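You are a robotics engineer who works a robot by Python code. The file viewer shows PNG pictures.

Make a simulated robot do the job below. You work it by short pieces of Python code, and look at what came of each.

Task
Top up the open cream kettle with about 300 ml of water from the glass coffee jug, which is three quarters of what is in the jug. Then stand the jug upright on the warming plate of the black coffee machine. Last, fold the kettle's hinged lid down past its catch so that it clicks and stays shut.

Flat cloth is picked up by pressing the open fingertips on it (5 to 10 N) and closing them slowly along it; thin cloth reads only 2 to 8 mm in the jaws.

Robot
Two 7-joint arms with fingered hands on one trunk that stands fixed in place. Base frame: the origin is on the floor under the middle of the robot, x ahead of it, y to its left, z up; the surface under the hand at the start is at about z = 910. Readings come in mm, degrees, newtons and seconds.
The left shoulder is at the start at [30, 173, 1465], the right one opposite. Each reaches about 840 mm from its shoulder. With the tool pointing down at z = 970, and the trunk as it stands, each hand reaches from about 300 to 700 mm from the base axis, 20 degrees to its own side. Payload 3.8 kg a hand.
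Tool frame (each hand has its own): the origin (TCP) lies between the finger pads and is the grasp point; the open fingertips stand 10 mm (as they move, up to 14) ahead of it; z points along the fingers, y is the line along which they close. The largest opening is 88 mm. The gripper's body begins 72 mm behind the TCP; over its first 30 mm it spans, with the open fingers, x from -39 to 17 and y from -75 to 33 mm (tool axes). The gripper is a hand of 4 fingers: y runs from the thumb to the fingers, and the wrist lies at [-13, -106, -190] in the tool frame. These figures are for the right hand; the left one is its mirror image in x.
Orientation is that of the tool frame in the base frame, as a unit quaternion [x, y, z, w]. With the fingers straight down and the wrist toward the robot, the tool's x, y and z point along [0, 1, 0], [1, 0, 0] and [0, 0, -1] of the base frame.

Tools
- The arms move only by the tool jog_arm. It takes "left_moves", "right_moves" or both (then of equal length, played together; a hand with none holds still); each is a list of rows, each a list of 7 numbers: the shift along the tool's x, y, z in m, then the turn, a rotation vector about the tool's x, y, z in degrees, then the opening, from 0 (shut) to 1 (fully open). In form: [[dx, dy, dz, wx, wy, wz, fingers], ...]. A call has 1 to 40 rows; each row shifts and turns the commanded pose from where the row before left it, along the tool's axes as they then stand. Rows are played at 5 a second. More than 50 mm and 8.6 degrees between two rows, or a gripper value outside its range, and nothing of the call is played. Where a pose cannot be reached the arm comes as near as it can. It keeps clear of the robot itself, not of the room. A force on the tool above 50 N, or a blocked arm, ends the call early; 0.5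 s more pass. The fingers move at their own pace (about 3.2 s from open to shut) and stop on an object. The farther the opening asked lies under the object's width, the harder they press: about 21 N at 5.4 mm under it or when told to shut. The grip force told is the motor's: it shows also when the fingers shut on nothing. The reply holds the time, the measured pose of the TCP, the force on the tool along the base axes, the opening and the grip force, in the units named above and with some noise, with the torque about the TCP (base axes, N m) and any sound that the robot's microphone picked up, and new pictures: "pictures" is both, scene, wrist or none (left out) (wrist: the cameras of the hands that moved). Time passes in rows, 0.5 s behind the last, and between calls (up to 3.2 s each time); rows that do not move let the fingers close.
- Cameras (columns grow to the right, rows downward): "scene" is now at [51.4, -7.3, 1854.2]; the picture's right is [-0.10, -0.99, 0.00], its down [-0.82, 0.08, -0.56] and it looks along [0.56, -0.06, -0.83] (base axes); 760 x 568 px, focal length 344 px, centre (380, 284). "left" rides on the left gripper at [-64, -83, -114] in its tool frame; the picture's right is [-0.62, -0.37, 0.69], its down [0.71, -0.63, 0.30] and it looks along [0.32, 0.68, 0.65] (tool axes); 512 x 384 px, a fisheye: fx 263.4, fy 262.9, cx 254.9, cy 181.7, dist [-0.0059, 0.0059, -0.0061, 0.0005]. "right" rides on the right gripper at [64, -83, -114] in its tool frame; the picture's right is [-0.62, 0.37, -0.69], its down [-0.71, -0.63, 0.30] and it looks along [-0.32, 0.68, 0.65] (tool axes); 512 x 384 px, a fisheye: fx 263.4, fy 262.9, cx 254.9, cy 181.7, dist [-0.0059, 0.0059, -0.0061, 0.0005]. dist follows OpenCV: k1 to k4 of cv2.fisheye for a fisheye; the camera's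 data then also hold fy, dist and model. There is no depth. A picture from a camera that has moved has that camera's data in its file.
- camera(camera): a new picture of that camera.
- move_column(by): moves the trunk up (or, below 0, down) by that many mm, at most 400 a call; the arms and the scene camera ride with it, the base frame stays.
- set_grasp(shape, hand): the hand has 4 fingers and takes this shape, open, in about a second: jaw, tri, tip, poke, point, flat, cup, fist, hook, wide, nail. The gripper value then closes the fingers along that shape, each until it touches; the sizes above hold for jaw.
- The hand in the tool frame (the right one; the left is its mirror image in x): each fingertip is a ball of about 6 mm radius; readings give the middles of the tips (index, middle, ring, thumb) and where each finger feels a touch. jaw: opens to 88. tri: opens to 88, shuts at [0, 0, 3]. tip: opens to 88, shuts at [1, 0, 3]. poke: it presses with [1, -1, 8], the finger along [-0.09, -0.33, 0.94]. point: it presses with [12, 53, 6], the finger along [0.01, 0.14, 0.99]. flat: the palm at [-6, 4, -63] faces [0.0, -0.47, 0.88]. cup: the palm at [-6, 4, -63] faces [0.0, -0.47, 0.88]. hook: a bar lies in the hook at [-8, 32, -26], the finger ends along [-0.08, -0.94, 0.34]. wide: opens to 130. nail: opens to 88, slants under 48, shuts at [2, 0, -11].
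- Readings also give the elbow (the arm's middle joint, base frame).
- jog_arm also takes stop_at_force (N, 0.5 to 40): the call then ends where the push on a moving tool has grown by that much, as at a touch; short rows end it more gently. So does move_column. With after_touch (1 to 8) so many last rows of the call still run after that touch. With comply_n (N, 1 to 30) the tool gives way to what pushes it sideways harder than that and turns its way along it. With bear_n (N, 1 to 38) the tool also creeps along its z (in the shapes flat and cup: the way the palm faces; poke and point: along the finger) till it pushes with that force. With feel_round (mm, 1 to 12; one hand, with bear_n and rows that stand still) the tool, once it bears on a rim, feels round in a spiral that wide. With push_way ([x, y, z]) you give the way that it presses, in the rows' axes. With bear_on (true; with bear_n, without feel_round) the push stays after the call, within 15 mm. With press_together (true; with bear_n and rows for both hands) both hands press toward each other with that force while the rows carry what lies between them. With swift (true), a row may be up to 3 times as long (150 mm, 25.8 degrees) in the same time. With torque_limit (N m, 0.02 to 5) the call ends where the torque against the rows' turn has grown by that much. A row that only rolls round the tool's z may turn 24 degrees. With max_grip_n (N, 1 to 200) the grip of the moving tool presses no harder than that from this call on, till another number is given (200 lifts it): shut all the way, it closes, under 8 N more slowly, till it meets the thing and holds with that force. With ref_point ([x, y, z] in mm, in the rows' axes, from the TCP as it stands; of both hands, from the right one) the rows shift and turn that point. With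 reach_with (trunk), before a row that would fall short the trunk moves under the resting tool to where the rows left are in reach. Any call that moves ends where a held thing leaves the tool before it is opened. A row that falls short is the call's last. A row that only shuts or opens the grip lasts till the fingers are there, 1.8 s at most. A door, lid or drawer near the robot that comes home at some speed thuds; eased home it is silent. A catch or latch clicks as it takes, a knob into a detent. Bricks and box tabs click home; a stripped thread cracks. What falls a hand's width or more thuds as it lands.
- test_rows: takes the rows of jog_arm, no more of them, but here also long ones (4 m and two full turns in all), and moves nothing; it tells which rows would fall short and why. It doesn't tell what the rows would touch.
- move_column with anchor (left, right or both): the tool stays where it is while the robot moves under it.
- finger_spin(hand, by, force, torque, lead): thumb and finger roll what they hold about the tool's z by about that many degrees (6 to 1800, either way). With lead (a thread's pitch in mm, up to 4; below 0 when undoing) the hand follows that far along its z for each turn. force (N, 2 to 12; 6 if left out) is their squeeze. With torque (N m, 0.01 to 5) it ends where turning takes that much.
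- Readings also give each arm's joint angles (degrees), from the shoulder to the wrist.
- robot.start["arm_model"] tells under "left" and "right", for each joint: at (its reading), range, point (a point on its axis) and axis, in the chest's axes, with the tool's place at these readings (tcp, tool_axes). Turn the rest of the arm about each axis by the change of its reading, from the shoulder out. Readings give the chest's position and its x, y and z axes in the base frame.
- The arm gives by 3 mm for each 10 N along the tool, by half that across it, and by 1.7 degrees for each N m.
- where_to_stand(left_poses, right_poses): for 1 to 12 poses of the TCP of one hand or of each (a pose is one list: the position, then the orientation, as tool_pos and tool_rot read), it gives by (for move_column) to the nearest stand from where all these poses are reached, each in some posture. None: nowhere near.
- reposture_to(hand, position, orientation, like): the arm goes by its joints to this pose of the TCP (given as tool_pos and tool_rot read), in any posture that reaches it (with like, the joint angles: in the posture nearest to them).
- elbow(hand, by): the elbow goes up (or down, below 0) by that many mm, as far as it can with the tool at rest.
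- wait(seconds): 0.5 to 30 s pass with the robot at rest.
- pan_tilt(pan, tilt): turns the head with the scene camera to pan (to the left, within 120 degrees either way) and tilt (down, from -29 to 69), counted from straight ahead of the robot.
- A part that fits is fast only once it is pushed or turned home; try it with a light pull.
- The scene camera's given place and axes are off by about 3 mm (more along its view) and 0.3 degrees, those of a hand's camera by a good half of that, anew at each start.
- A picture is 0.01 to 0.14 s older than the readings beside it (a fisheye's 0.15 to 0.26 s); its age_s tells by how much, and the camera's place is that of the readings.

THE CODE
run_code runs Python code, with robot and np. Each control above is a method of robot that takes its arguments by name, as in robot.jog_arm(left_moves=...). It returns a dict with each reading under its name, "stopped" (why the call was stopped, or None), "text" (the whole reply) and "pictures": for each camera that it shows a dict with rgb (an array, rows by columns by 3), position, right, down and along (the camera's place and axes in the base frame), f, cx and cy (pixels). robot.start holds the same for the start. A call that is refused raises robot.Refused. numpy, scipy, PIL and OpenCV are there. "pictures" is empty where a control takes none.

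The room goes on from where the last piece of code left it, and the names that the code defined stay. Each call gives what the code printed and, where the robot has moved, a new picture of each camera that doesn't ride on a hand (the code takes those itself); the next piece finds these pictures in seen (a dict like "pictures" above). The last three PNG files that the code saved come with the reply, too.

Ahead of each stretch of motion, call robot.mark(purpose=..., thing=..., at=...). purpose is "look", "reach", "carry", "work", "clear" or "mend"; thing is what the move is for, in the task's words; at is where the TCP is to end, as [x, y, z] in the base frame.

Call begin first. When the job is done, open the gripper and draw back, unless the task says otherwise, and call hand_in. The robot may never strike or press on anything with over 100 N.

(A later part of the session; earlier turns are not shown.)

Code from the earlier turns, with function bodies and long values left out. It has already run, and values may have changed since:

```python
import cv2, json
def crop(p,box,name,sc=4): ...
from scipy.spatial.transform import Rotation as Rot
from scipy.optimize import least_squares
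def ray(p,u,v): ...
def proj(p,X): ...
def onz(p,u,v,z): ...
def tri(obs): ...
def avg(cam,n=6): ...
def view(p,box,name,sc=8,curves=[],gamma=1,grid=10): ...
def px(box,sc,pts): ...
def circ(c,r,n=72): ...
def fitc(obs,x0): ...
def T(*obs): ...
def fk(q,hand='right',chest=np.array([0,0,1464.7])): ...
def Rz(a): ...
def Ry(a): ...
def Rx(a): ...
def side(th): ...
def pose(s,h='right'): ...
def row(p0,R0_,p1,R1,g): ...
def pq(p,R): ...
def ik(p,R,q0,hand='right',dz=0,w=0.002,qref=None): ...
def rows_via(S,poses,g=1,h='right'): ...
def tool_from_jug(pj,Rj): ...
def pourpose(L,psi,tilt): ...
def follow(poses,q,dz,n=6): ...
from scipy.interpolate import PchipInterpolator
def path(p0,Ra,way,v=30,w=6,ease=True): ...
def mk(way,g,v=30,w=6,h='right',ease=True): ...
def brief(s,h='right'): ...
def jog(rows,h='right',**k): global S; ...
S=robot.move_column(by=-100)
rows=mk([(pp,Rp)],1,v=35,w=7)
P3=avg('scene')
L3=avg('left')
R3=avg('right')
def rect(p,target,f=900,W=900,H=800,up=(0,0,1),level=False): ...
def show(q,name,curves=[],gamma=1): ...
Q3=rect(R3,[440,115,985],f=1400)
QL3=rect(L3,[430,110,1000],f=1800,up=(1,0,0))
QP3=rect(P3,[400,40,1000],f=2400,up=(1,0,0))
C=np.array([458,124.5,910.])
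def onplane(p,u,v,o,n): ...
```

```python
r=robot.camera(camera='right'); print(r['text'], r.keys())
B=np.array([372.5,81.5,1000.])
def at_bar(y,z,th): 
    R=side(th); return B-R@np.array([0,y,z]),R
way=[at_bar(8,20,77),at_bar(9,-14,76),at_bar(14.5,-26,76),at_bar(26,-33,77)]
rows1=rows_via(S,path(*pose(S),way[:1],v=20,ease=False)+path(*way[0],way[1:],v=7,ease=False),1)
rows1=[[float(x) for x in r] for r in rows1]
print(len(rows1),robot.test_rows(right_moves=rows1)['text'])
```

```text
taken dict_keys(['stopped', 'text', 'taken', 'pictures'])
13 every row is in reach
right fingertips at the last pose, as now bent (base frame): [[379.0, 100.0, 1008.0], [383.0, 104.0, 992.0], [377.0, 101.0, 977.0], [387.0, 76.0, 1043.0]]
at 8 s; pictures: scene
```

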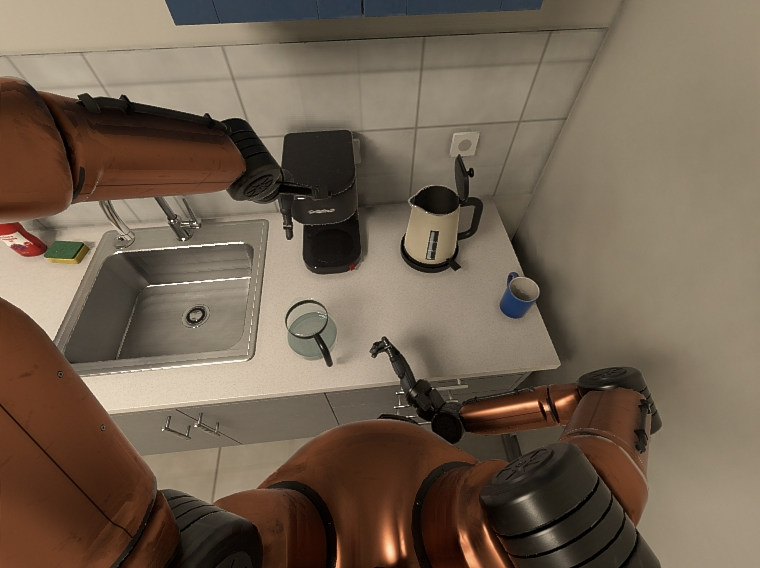

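```python
p,R=pose(S)
for n,a,b in [('tip',(263,107),(717,382)),('ip',(266,118),(740,442)),('mcp',(297,150),(775,525)),('base',(354,221),(818,632))]:
    X,e=tri([(R3,*a),(QP3,*b)]); print(n,R.T@(X-p),e)
Q=rect(R3,p+R@[10,25,-35],f=1300); show(Q,'a.png',[p+np.array(S['right_fingertips'])@R.T,p+np.array([[x,26,-33] for x in range(-50,20,3)])@R.T,p+np.array([[x,16,-46] for x in range(-50,20,3)])@R.T],gamma=.5)
```

```text
tip [ 43.99   42.286 -34.701] [1.8, 1.8]
ip [ 41.706  23.469 -44.574] [1.1, 1.1]
mcp [ 27.716   3.274 -59.765] [1.3, 1.3]
base [  6.567 -22.467 -78.289] [0.7, 0.7]
at 8 s; pictures: a.png
```

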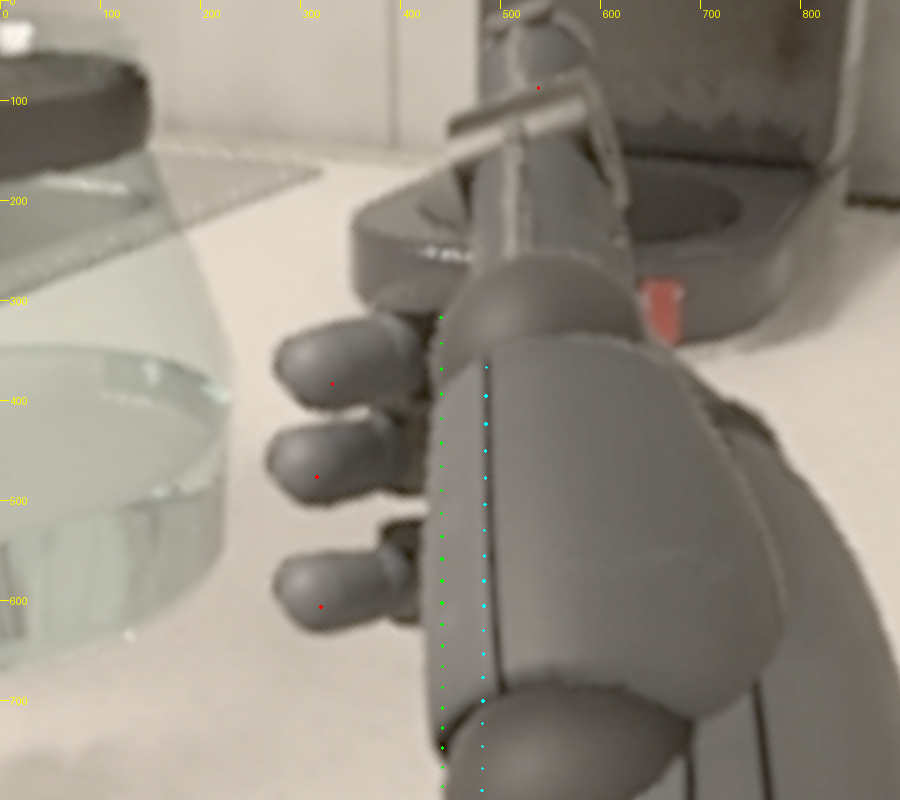

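```python
B[2]=1003
robot.mark(purpose='reach',thing='glass coffee jug',at=[float(x) for x in at_bar(26,-33,77)[0]])
jog(mk([at_bar(8,8,76.5)],1,v=22))
way=[at_bar(9,-14,76),at_bar(14.5,-26,76),at_bar(26,-33,77)]
rows=mk(way,1,v=5,ease=False)+[[0,0,0,0,0,0,1]]*4
jog(rows,stop_at_force=6)
def look(t=None,fR=1100,fL=1500,fP=2200,curves=[],n=3,g=.7):
    global Pn,Ln,Rn,QR,QL,QP
    p,R=pose(S)
    if t is None: t=p+R@[-10,60,0]
    Pn=avg('scene',n);Ln=avg('left',n);Rn=avg('right',n)
    QR=rect(Rn,t,f=fR);QL=rect(Ln,t,f=fL,up=(1,0,0));QP=rect(Pn,t,f=fP,up=(1,0,0))
    cv=[p+np.array(S['right_fingertips'])@R.T]+curves
    show(QR,'a.png',cv,g);show(QL,'b.png',cv,g);show(QP,'c.png',cv,g)
look(curves=[circ([458,124.5,1036],48.5)])
```

```text
t: 9.5
right_tool_pos: [363.7, 76.3, 1003.1]
right_tool_rot: [0.555, 0.438, 0.555, -0.438]
right_force: [0.2, -0.1, -0.5]
right_ft_torque: [-0.02, -0.04, 0.02]
right_opening: 39.6
right_grip_force: 0.0
right_shape: hook
right_fingertips: [[6.4, 28.1, -14.8], [-8.8, 30.8, -9.1], [-24.7, 26.2, -13.1], [42.2, 41.0, -35.4]]
right_joint angles: [58.2, 112.4, 24.0, 106.7, -78.1, -53.7, 30.8]
right_elbow: [194.4, -340.4, 1141.0]
right joints allow a turn about the tool's z of: [260.0, -290.0]
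trunk travel left (down, up): [-372.0, 218.0]
chest position: [0.4, 0.5, 1363.8]
t: 12.5
right_tool_pos: [353.9, 120.1, 1003.3]
right_tool_rot: [0.554, 0.439, 0.553, -0.441]
right_force: [1.3, 0.4, -1.7]
right_mean force: [1.26, 0.27, -1.25]
right_ft_torque: [0.0, 0.05, 0.07]
right_opening: 39.8
right_grip_force: 0.0
right_shape: hook
right_fingertips: [[6.4, 28.1, -14.8], [-8.8, 30.8, -9.1], [-24.7, 26.2, -13.1], [42.2, 41.0, -35.4]]
right_touch: [[9.9, 27.1, -16.6], -, -, -]
right_joint angles: [44.8, 114.1, 21.6, 105.0, -69.2, -64.5, 29.3]
right_elbow: [236.7, -297.0, 1148.4]
right joints allow a turn about the tool's z of: [260.0, -280.0]
trunk travel left (down, up): [-372.0, 218.0]
chest position: [0.4, 0.6, 1363.4]
at 13 s; pictures: scene, a.png, b.png, c.png
```

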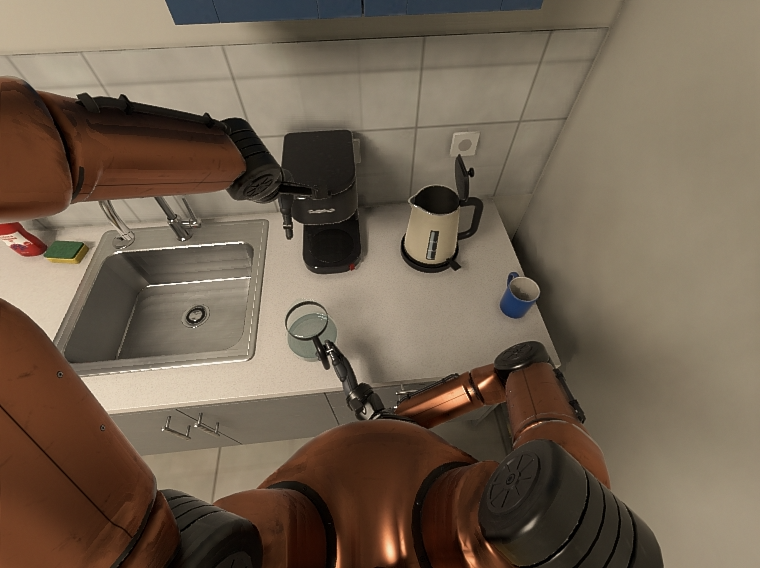

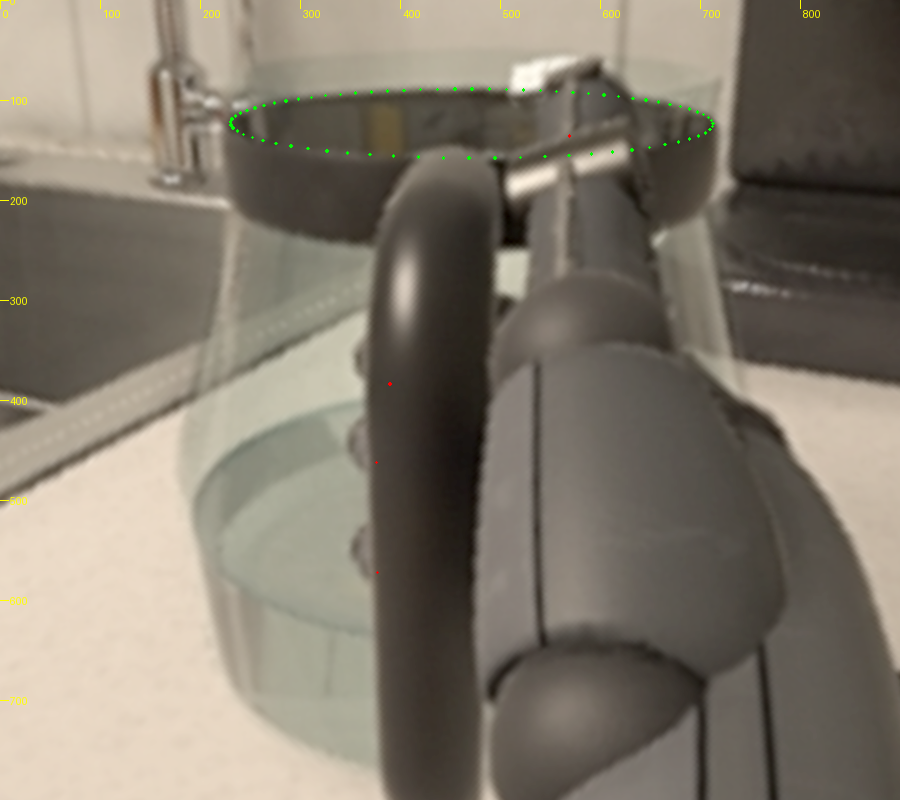

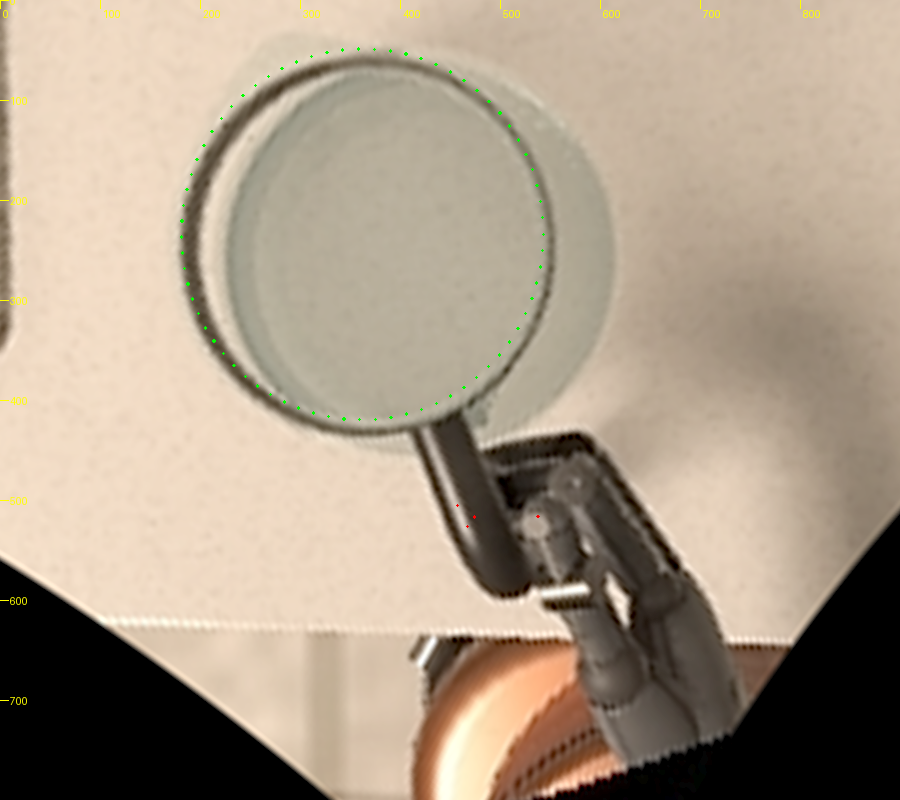

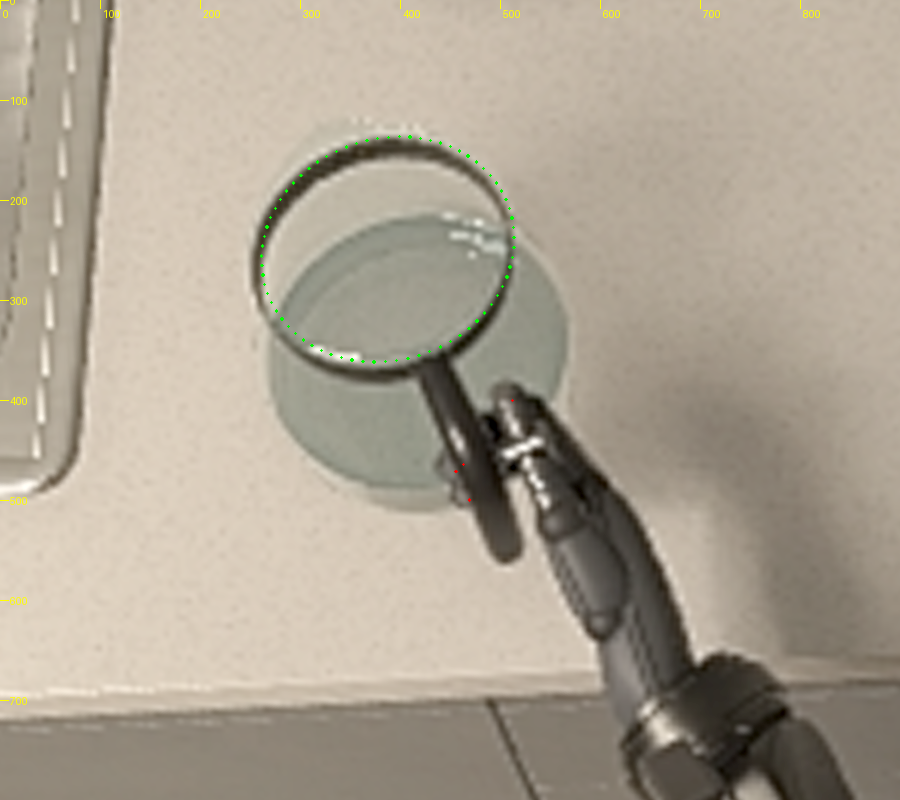

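```python
p,R=pose(S); tl=lambda X:(R.T@(X-p)).round(1)
print('corner',tl(tri([(QR,430,330),(QL,498,566)])[0]))
print('root',tl(tri([(QR,460,185),(QL,438,420),(QP,435,368)])[0]))
print('end',tl(onz(QP,505,545,945)))
print('mcp',tl(onz(QL,660,588,1011)),'pip',tl(onz(QL,573,480,1010)),'mid pip',tl(onz(QL,578,455,994)))
print('centre',tl(onz(QL,370,246,1036)),onz(QL,370,246,1036))
```

```text
corner [ 18.9  21.9 -27.2]
root [28.8 56.8 -2.7]
end [-58.2  22.3 -24.1]
mcp [  7.8  24.7 -70.9] pip [  6.9  47.9 -40.7] mid pip [ -9.1  53.3 -39.9]
centre [33.  98.2 24.2] [ 455.148  121.461 1036.   ]
at 13 s; pictures: none, as the robot has not moved
```

```python
rows=[[0,-.001,.003,0,0,0,1]]*3+[[0,0,.002,0,0,0,.9],[0,.001,.002,0,0,0,.8],[0,.001,.002,0,0,0,.7],[0,.001,.001,0,0,0,.6]]
t=robot.test_rows(right_moves=rows); print(t['text'])
if 'every row' in t['text']:
    robot.mark(purpose='reach',thing='glass coffee jug',at=[358,136,1003])
    jog(rows); look()
```

```text
right hand would fall short: row 3 (row 3: the arm would meet the robot's body; short by 3.0 mm and 0.0 degrees; another posture of the arm reaches the last pose; with reach_with the robot looks for a place from which the rows are in reach)
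right fingertips at the last pose, as now bent (base frame): [[382.0, 115.0, 1011.0], [386.0, 119.0, 995.0], [380.0, 116.0, 980.0], [389.0, 91.0, 1046.0]]
at 13 s; pictures: scene
```

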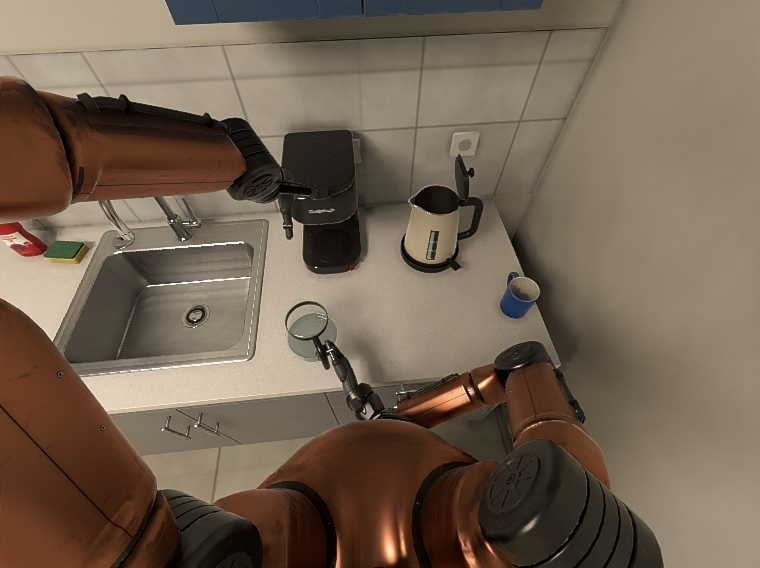

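```python
rows=[[-.0003,0,.0033,0,0,0,1]]*3+[[0,0,.002,0,0,0,.9],[0,.0005,.002,0,0,0,.8],[0,.0005,.001,0,0,0,.7],[0,.0005,.001,0,0,0,.6]]
t=robot.test_rows(right_moves=rows); print(t['text'])
if 'every row' in t['text']:
    robot.mark(purpose='reach',thing='glass coffee jug',at=[359,136,1002])
    jog(rows); look()
```

```text
every row is in reach
right fingertips at the last pose, as now bent (base frame): [[383.0, 114.0, 1010.0], [387.0, 118.0, 994.0], [381.0, 116.0, 979.0], [391.0, 91.0, 1045.0]]
t: 14.4
right_tool_pos: [359.4, 134.4, 1002.2]
right_tool_rot: [0.554, 0.439, 0.554, -0.439]
right_force: [-0.4, -0.7, 1.0]
right_ft_torque: [-0.06, -0.02, 0.01]
right_opening: 24.1
right_grip_force: 0.0
right_shape: hook
right_fingertips: [[6.5, 11.4, -25.2], [-9.1, 12.7, -21.0], [-23.7, 10.9, -24.1], [36.8, 42.7, -36.8]]
right_touch: [-, -, -, [30.8, 32.1, -37.7]]
right_joint angles: [39.9, 114.7, 22.0, 103.1, -66.0, -67.2, 29.8]
right_elbow: [250.5, -275.3, 1153.5]
right joints allow a turn about the tool's z of: [260.0, -290.0]
trunk travel left (down, up): [-372.0, 218.0]
chest position: [0.1, 0.3, 1363.4]
at 14 s; pictures: scene, a.png, b.png, c.png
```

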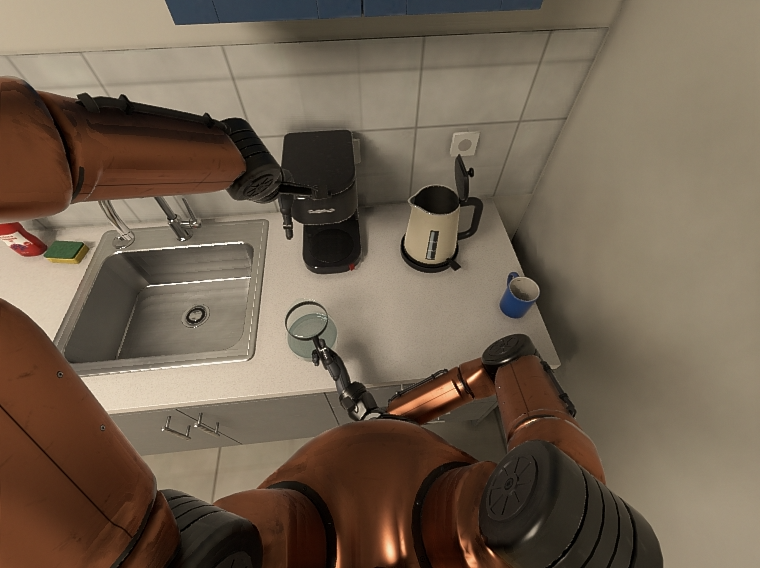

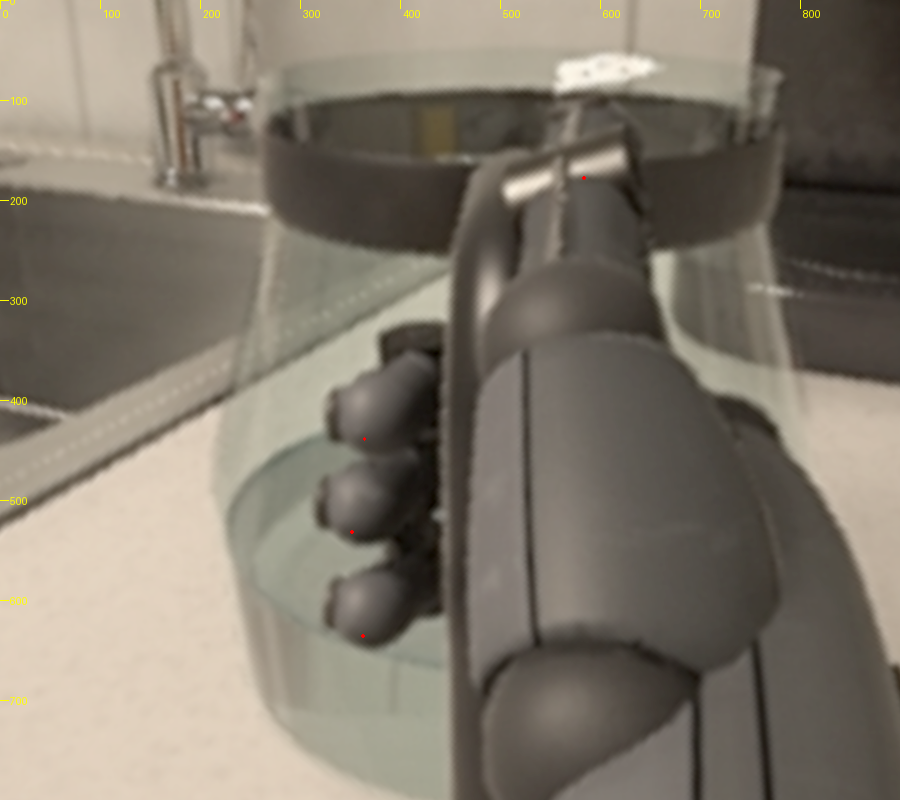

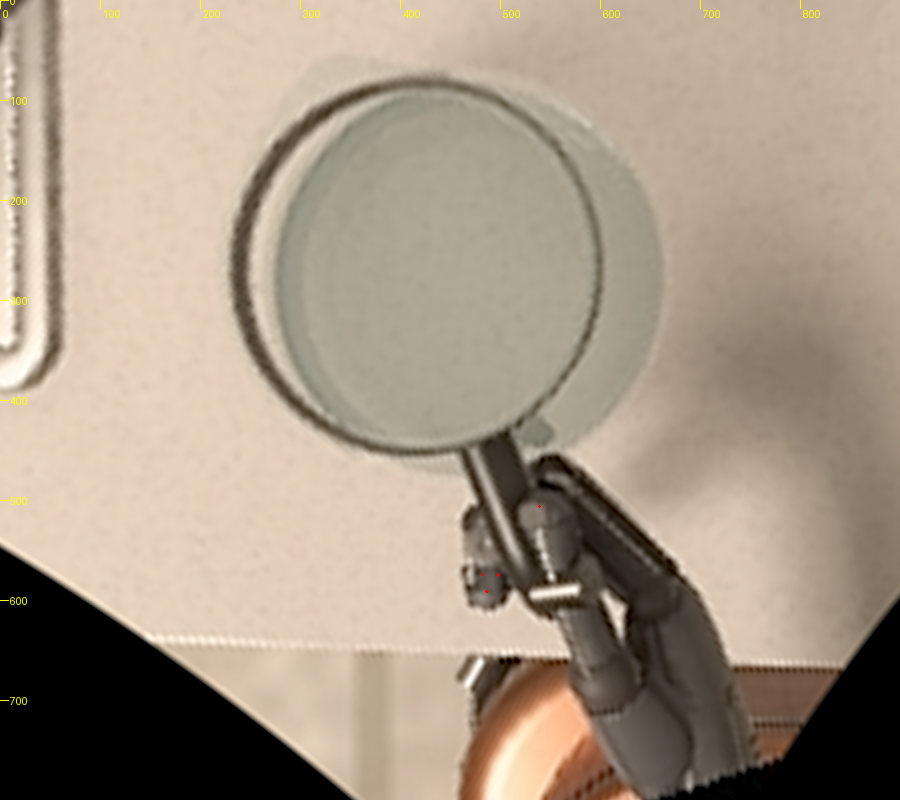

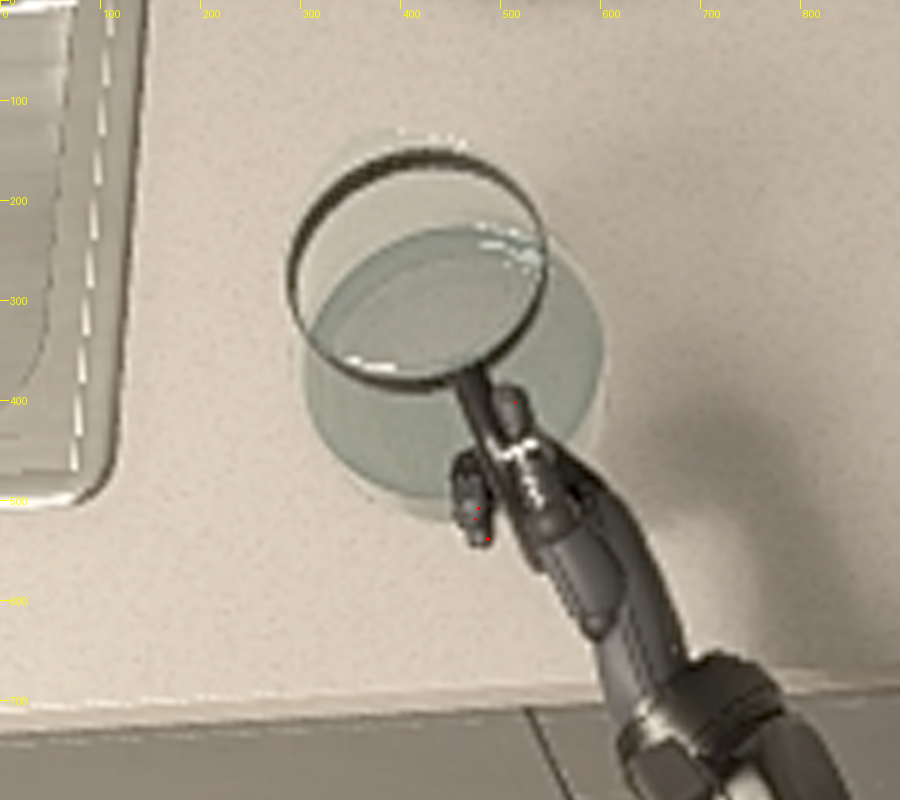

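```python
rows=[[0,.0006,.0007,0,0,0,g] for g in (.5,.4,.3,.2,.1,0)]+[[0,0,0,0,0,0,0]]*4
jog(rows); look()
```

```text
t: 17.3
right_tool_pos: [364.2, 136.5, 1002.6]
right_tool_rot: [0.554, 0.438, 0.554, -0.44]
right_force: [-0.3, 0.4, 1.0]
right_mean force: [-0.36, -0.02, 0.02]
right_ft_torque: [0.1, -0.02, 0.0]
right_opening: 10.8
right_grip_force: 10.4
right_shape: hook
right_fingertips: [[6.1, 4.0, -33.4], [-8.7, 3.5, -33.0], [-23.3, 2.0, -35.9], [42.6, 40.6, -35.3]]
right_touch: [[11.6, 25.2, -42.6], -, -, [31.6, 24.6, -40.4]]
right_joint angles: [38.2, 114.5, 22.2, 102.3, -65.0, -67.7, 30.6]
right_elbow: [258.1, -269.3, 1155.2]
right joints allow a turn about the tool's z of: [260.0, -70.0]
trunk travel left (down, up): [-372.0, 218.0]
chest position: [0.8, 0.6, 1363.4]
at 17 s; pictures: scene, a.png, b.png, c.png
```

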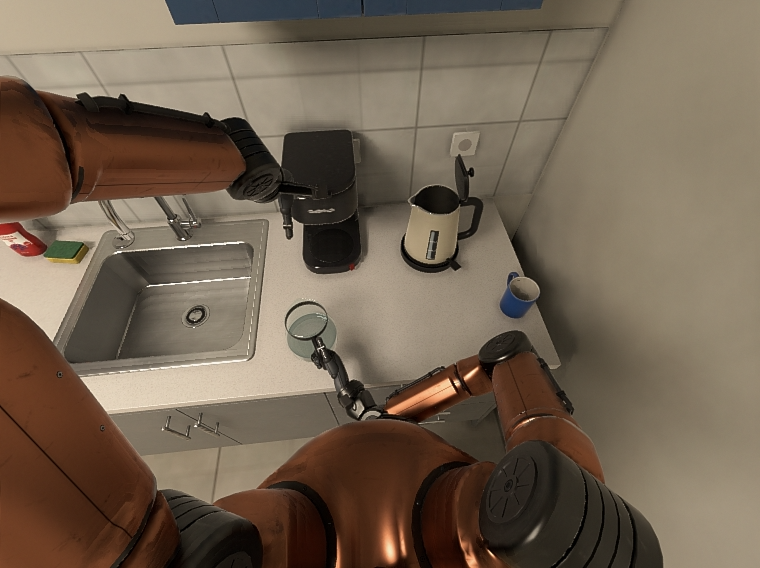

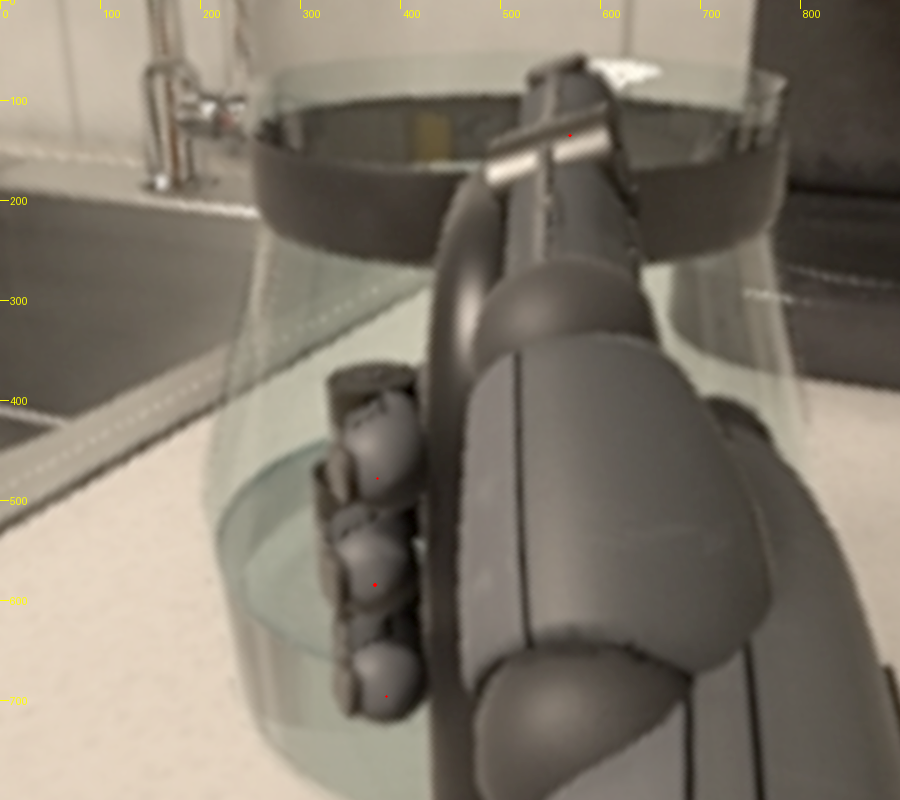

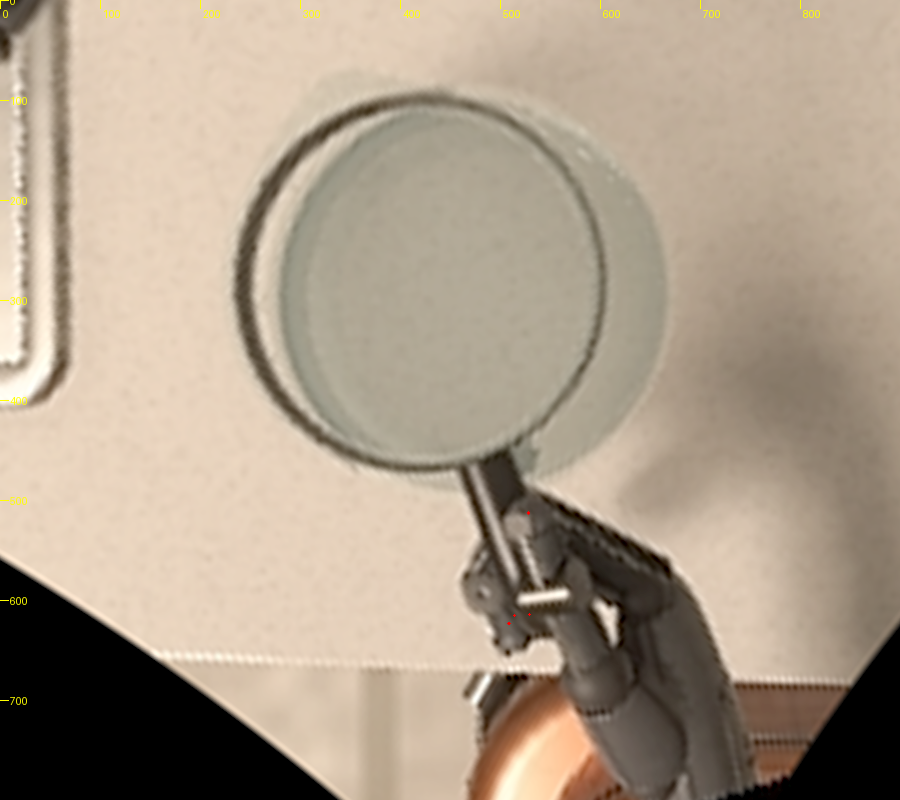

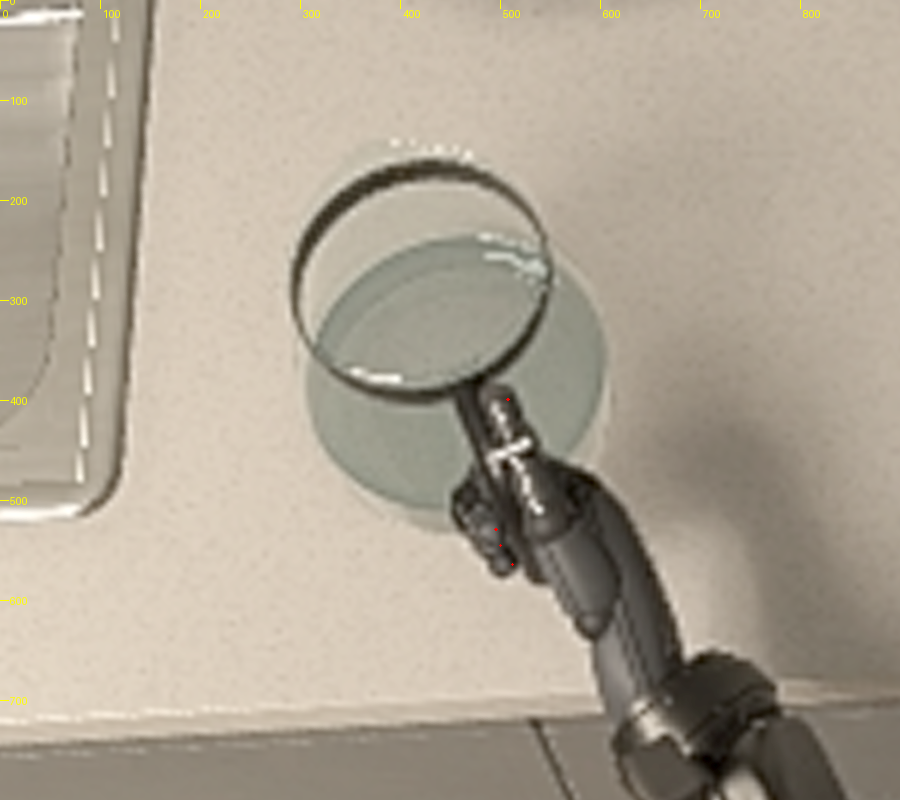

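```python
S=robot.wait(seconds=1); brief(S); look()
```

```text
t: 18.3
right_tool_pos: [364.2, 138.0, 1002.7]
right_tool_rot: [0.554, 0.439, 0.554, -0.44]
right_force: [2.9, 0.2, 0.5]
right_mean force: [0.96, 0.86, 0.0]
right_ft_torque: [0.09, -0.02, 0.07]
right_opening: 7.7
right_grip_force: 16.5
right_shape: hook
right_fingertips: [[6.0, 2.8, -36.4], [-7.8, 1.6, -38.4], [-22.7, 1.0, -39.4], [42.6, 40.6, -35.3]]
right_touch: [[10.1, 24.3, -42.7], [-8.7, 5.9, -40.7], [-23.3, 5.9, -39.2], [30.9, 25.2, -40.6]]
right_joint angles: [38.2, 114.5, 22.2, 102.2, -65.1, -67.6, 30.8]
right_elbow: [258.1, -269.3, 1155.2]
trunk travel left (down, up): [-372.0, 218.0]
chest position: [1.1, 0.6, 1363.4]
at 18 s; pictures: scene, a.png, b.png, c.png
```

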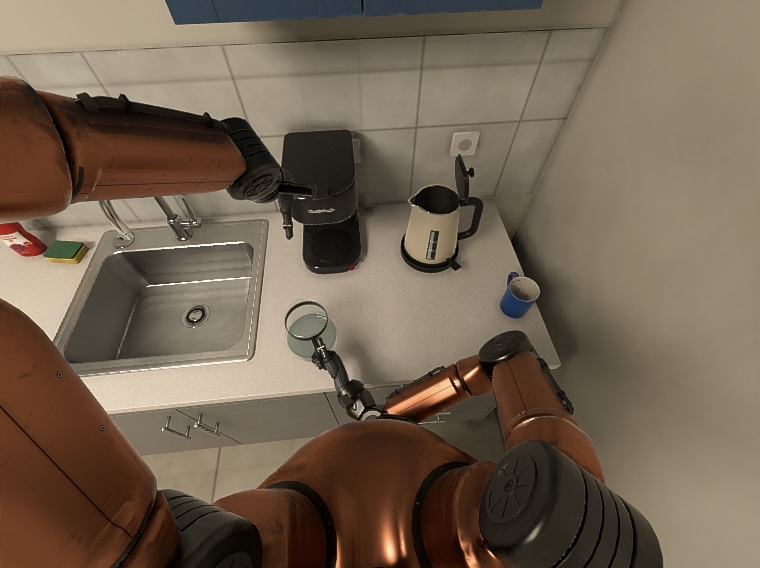

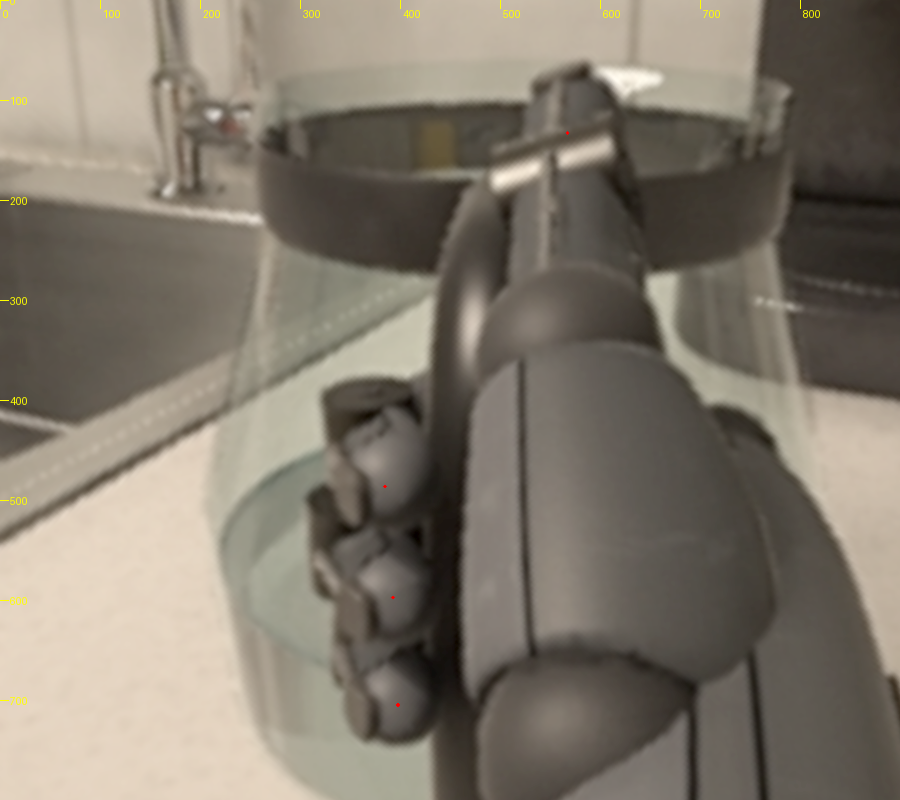

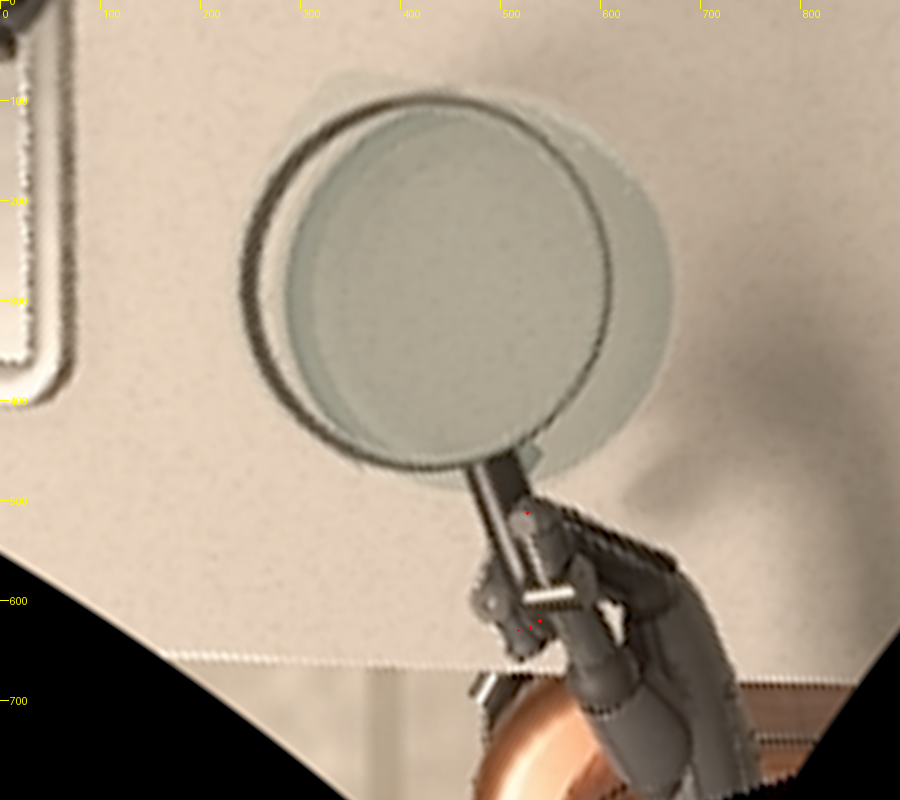

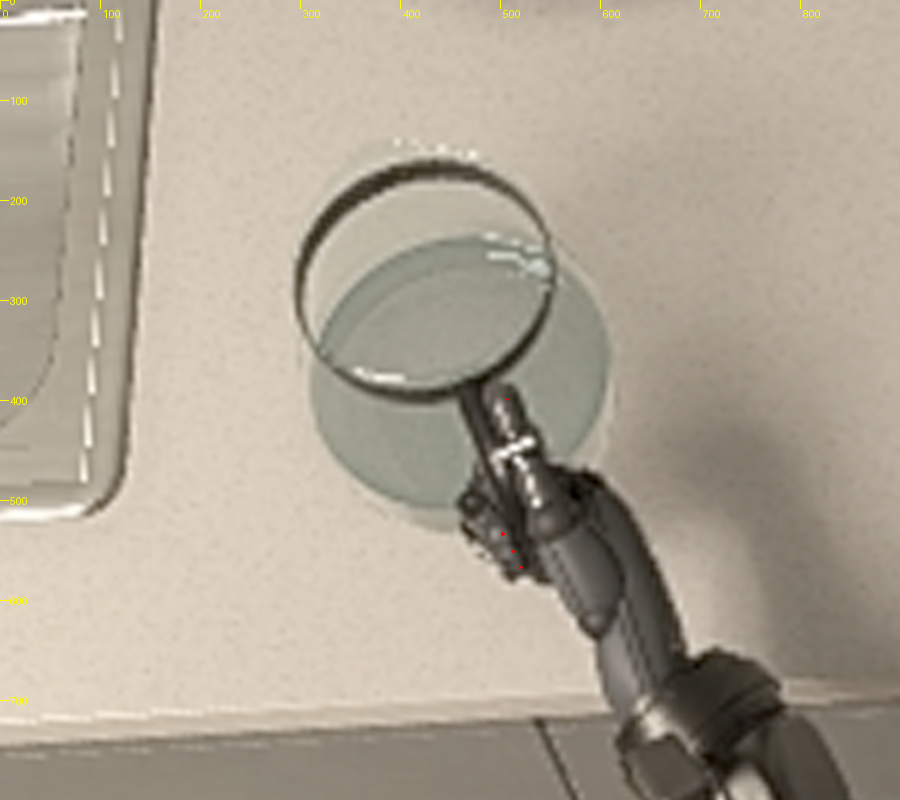

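```python
Sg=S;Rg0,Lg0,Pg0=Rn,Ln,Pn;QRg,QLg,QPg=QR,QL,QP
robot.mark(purpose='carry',thing='glass coffee jug',at=[368,136,1035])
p,R=pose(S)
jog(mk([(p+[3,-1,32],R)],0,v=4)+[[0,0,0,0,0,0,0]]*5); look()
```

```text
t: 22.0
right_tool_pos: [367.5, 137.1, 1035.0]
right_tool_rot: [0.557, 0.439, 0.551, -0.44]
right_force: [0.2, -0.2, -6.6]
right_mean force: [0.37, -0.27, -5.93]
right_ft_torque: [0.03, 0.3, -0.06]
right_opening: 0.0
right_grip_force: 21.3
right_shape: hook
right_fingertips: [[7.0, -3.9, -46.7], [-8.2, -5.1, -56.2], [-22.6, -5.8, -56.1], [33.0, 43.8, -37.1]]
right_touch: [[10.1, 18.1, -38.3], [-9.0, -2.4, -55.0], [-21.7, -2.9, -56.0], -]
right_joint angles: [37.5, 110.7, 24.2, 109.1, -60.5, -68.2, 26.6]
right_elbow: [270.3, -279.0, 1173.9]
right joints allow a turn about the tool's z of: [270.0, -290.0]
trunk travel left (down, up): [-372.0, 218.0]
chest position: [1.3, 0.6, 1363.9]
at 22 s; pictures: scene, a.png, b.png, c.png
```

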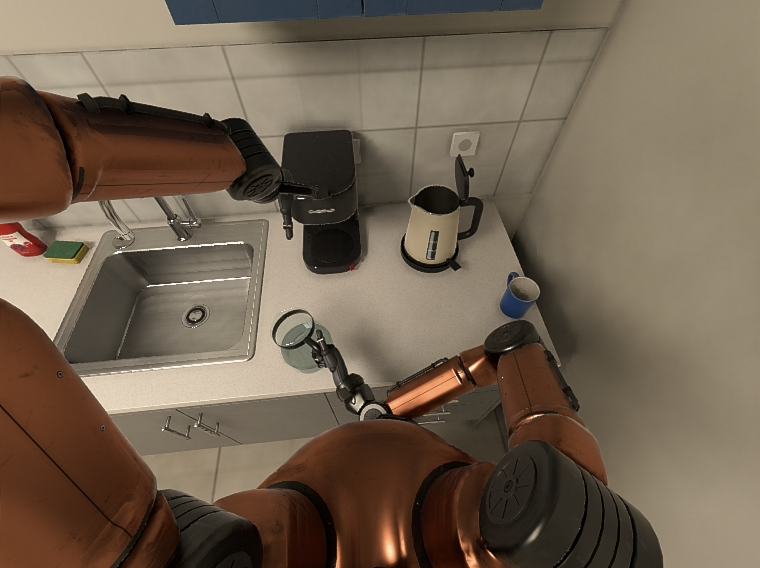

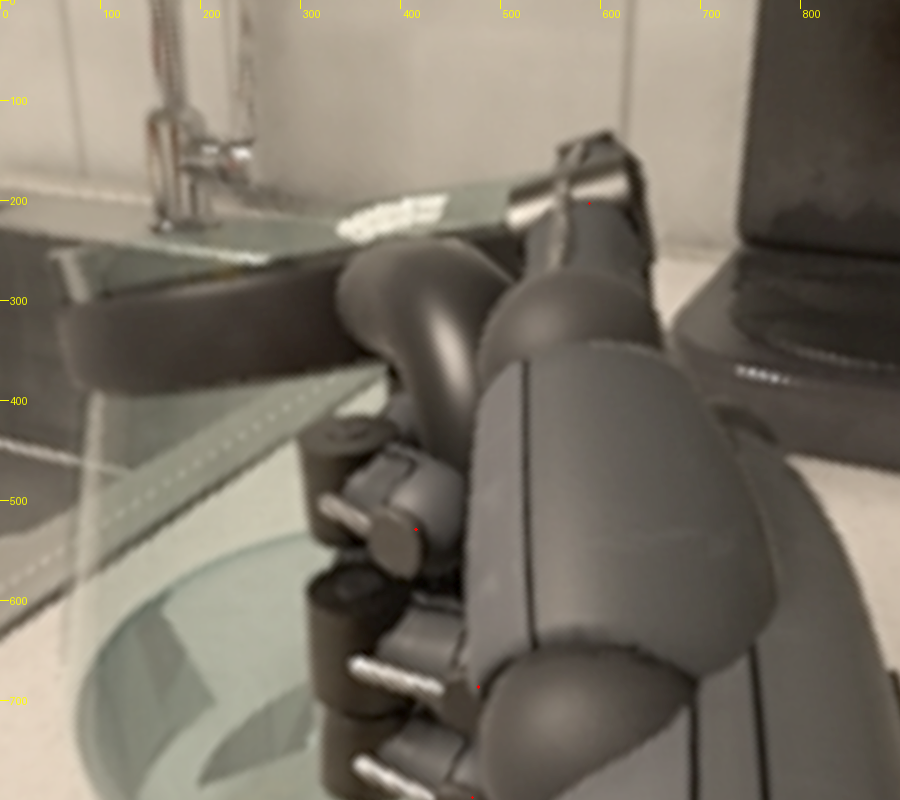

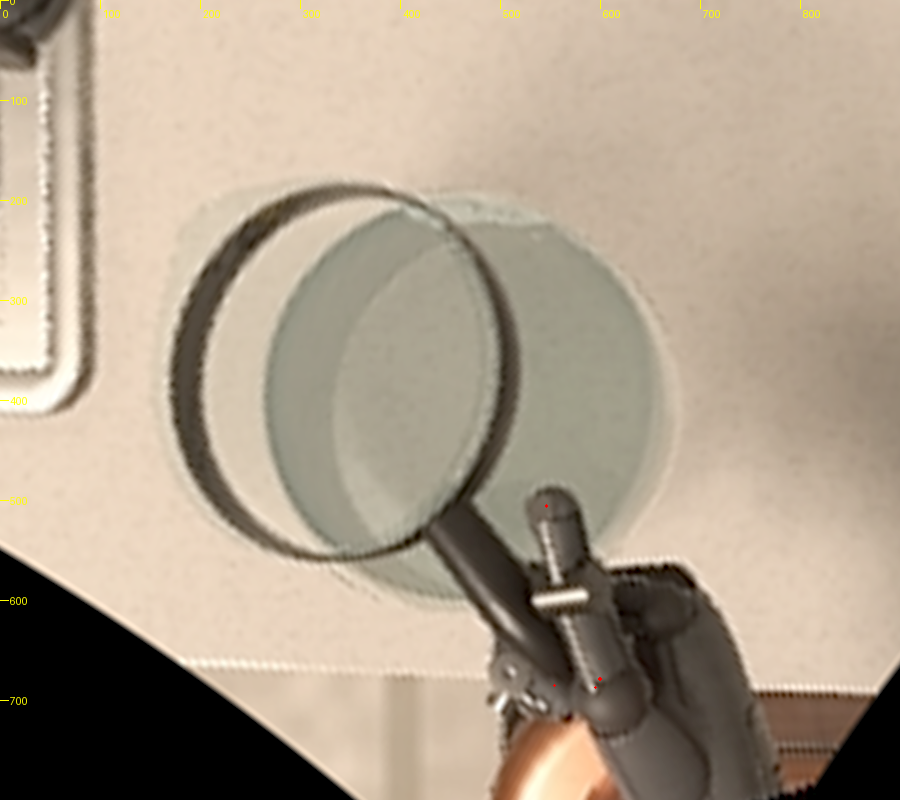

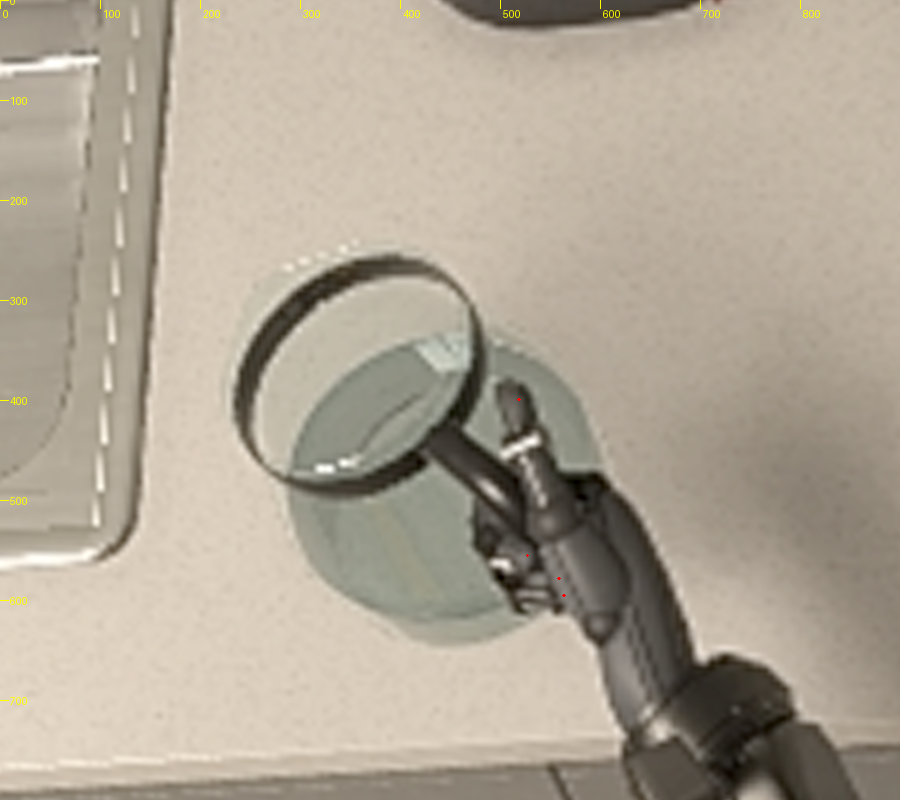

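```python
from scipy.spatial import cKDTree
from scipy.ndimage import map_coordinates, gaussian_filter
hp=np.array([[-50,119.4],[-65,119],[-78,118],[-87.3,113.7],[-92.5,104.5],[-94.8,87],[-95,69],[-95.5,50],[-94,38],[-89.5,32.5]])
ss=np.r_[0,np.cumsum(np.linalg.norm(np.diff(hp,axis=0),axis=1))]
hh=PchipInterpolator(ss,hp)(np.linspace(0,ss[-1],300)); HB=np.c_[hh[:,0],0*hh[:,0],hh[:,1]]
CT=circ([0,0,126],49.3,720); CB=circ([0,0,109],49.3,720)
a_=np.linspace(-np.pi,np.pi,120,endpoint=False); rr=48+12*np.exp(-(a_/.35)**2)
RIM=np.c_[rr*np.cos(a_),rr*np.sin(a_),np.full(120,134.)]
def jcurves(pj,Rj): return [pj+c@Rj.T for c in (CT[::8],CB[::8],HB[::6],RIM,circ([0,0,48],64.3),circ([0,0,0],54))]
def fitjug(obs,pj,Rj):
    c0=pj+Rj@[0,0,117]
    def mkp(x):
        R=Rot.from_rotvec(x[3:],degrees=True).as_matrix()@Rj; return c0+x[:3]-R@[0,0,117],R
    def res(x):
        p,R=mkp(x); o=[]
        for q,d in obs:
            for k,pts in d.items():
                M={'t':CT,'b':CB,'h':HB,'r':RIM}[k]; X=p+M@R.T; uv=proj(q,X)
                pts=np.array(pts,float); _,i=cKDTree(uv).query(pts); i=np.clip(i,0,len(uv)-2)
                t=uv[i+1]-uv[i]; t/=np.linalg.norm(t,axis=1)[:,None]
                e=(pts-uv[i]); sc=((X[i]-q['position'])@q['along'])/q['f']
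                o+=list((e[:,0]*t[:,1]-e[:,1]*t[:,0])*sc)
        return np.r_[o,x*1e-3]
    r=least_squares(res,np.zeros(6),loss='soft_l1',f_scale=1.5,diff_step=None)
    return (*mkp(r.x),np.std(r.fun))
def jinfo(pj,Rj):
    print('jug base',pj.round(1),'yaw,pitch,roll',Rot.from_matrix(Rj).as_euler('ZYX',degrees=True).round(1),'tilt',np.degrees(np.arccos(Rj[2,2])).round(1),'lowest',(pj+circ([0,0,0],54)@Rj.T)[:,2].min().round(1),'lip',(pj+Rj@[60,0,134]).round(1))
obs=[(QL,dict(t=[(170,390),(185,295),(230,225),(290,190),(180,460),(497,380),(490,300),(480,450)],b=[(203,390),(215,310),(260,235),(320,202),(215,470),(520,370),(505,290),(500,460)],h=[(450,520),(480,562),(510,602)])),
 (QP,dict(t=[(235,400),(262,325),(320,272),(390,253),(468,350),(445,415),(390,465),(330,480)],b=[(253,410),(280,342),(335,292),(400,275),(487,360),(465,425),(400,482),(330,497)],h=[(437,443),(470,470),(495,495)])),
 (QR,dict(t=[(100,299),(200,281),(300,262),(480,229)],b=[(110,393),(200,388),(300,373),(350,363)],h=[(385,295),(435,310),(470,380)]))]
pj,Rj,e=fitjug(obs,np.array([410,120,940.]),Rz(45)@Ry(20)); print(e); jinfo(pj,Rj)
p,R=pose(S); print('in tool',R.T@(pj-p),R.T@Rj, [R.T@(pj+Rj@[-95,0,z]-p) for z in (95,65,50)])
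for q,n in ((QR,'a'),(QL,'b'),(QP,'c')): show(q,n+'.png',jcurves(pj,Rj),.7)
```

```text
1.6227709469085811
jug base [421.5 124.7 925.9] yaw,pitch,roll [41.  13.2 -6.2] tilt 14.6 lowest 912.3 lip [ 479.   194.  1041.9]
in tool [-108.742   56.065    0.855] [[-0.22  -0.107  0.97 ]
 [ 0.571 -0.82   0.039]
 [ 0.791  0.562  0.242]] [array([  4.266,   5.501, -51.322]), array([-24.822,   4.334, -58.57 ]), array([-39.366,   3.751, -62.194])]
at 22 s; pictures: a.png, b.png, c.png
```

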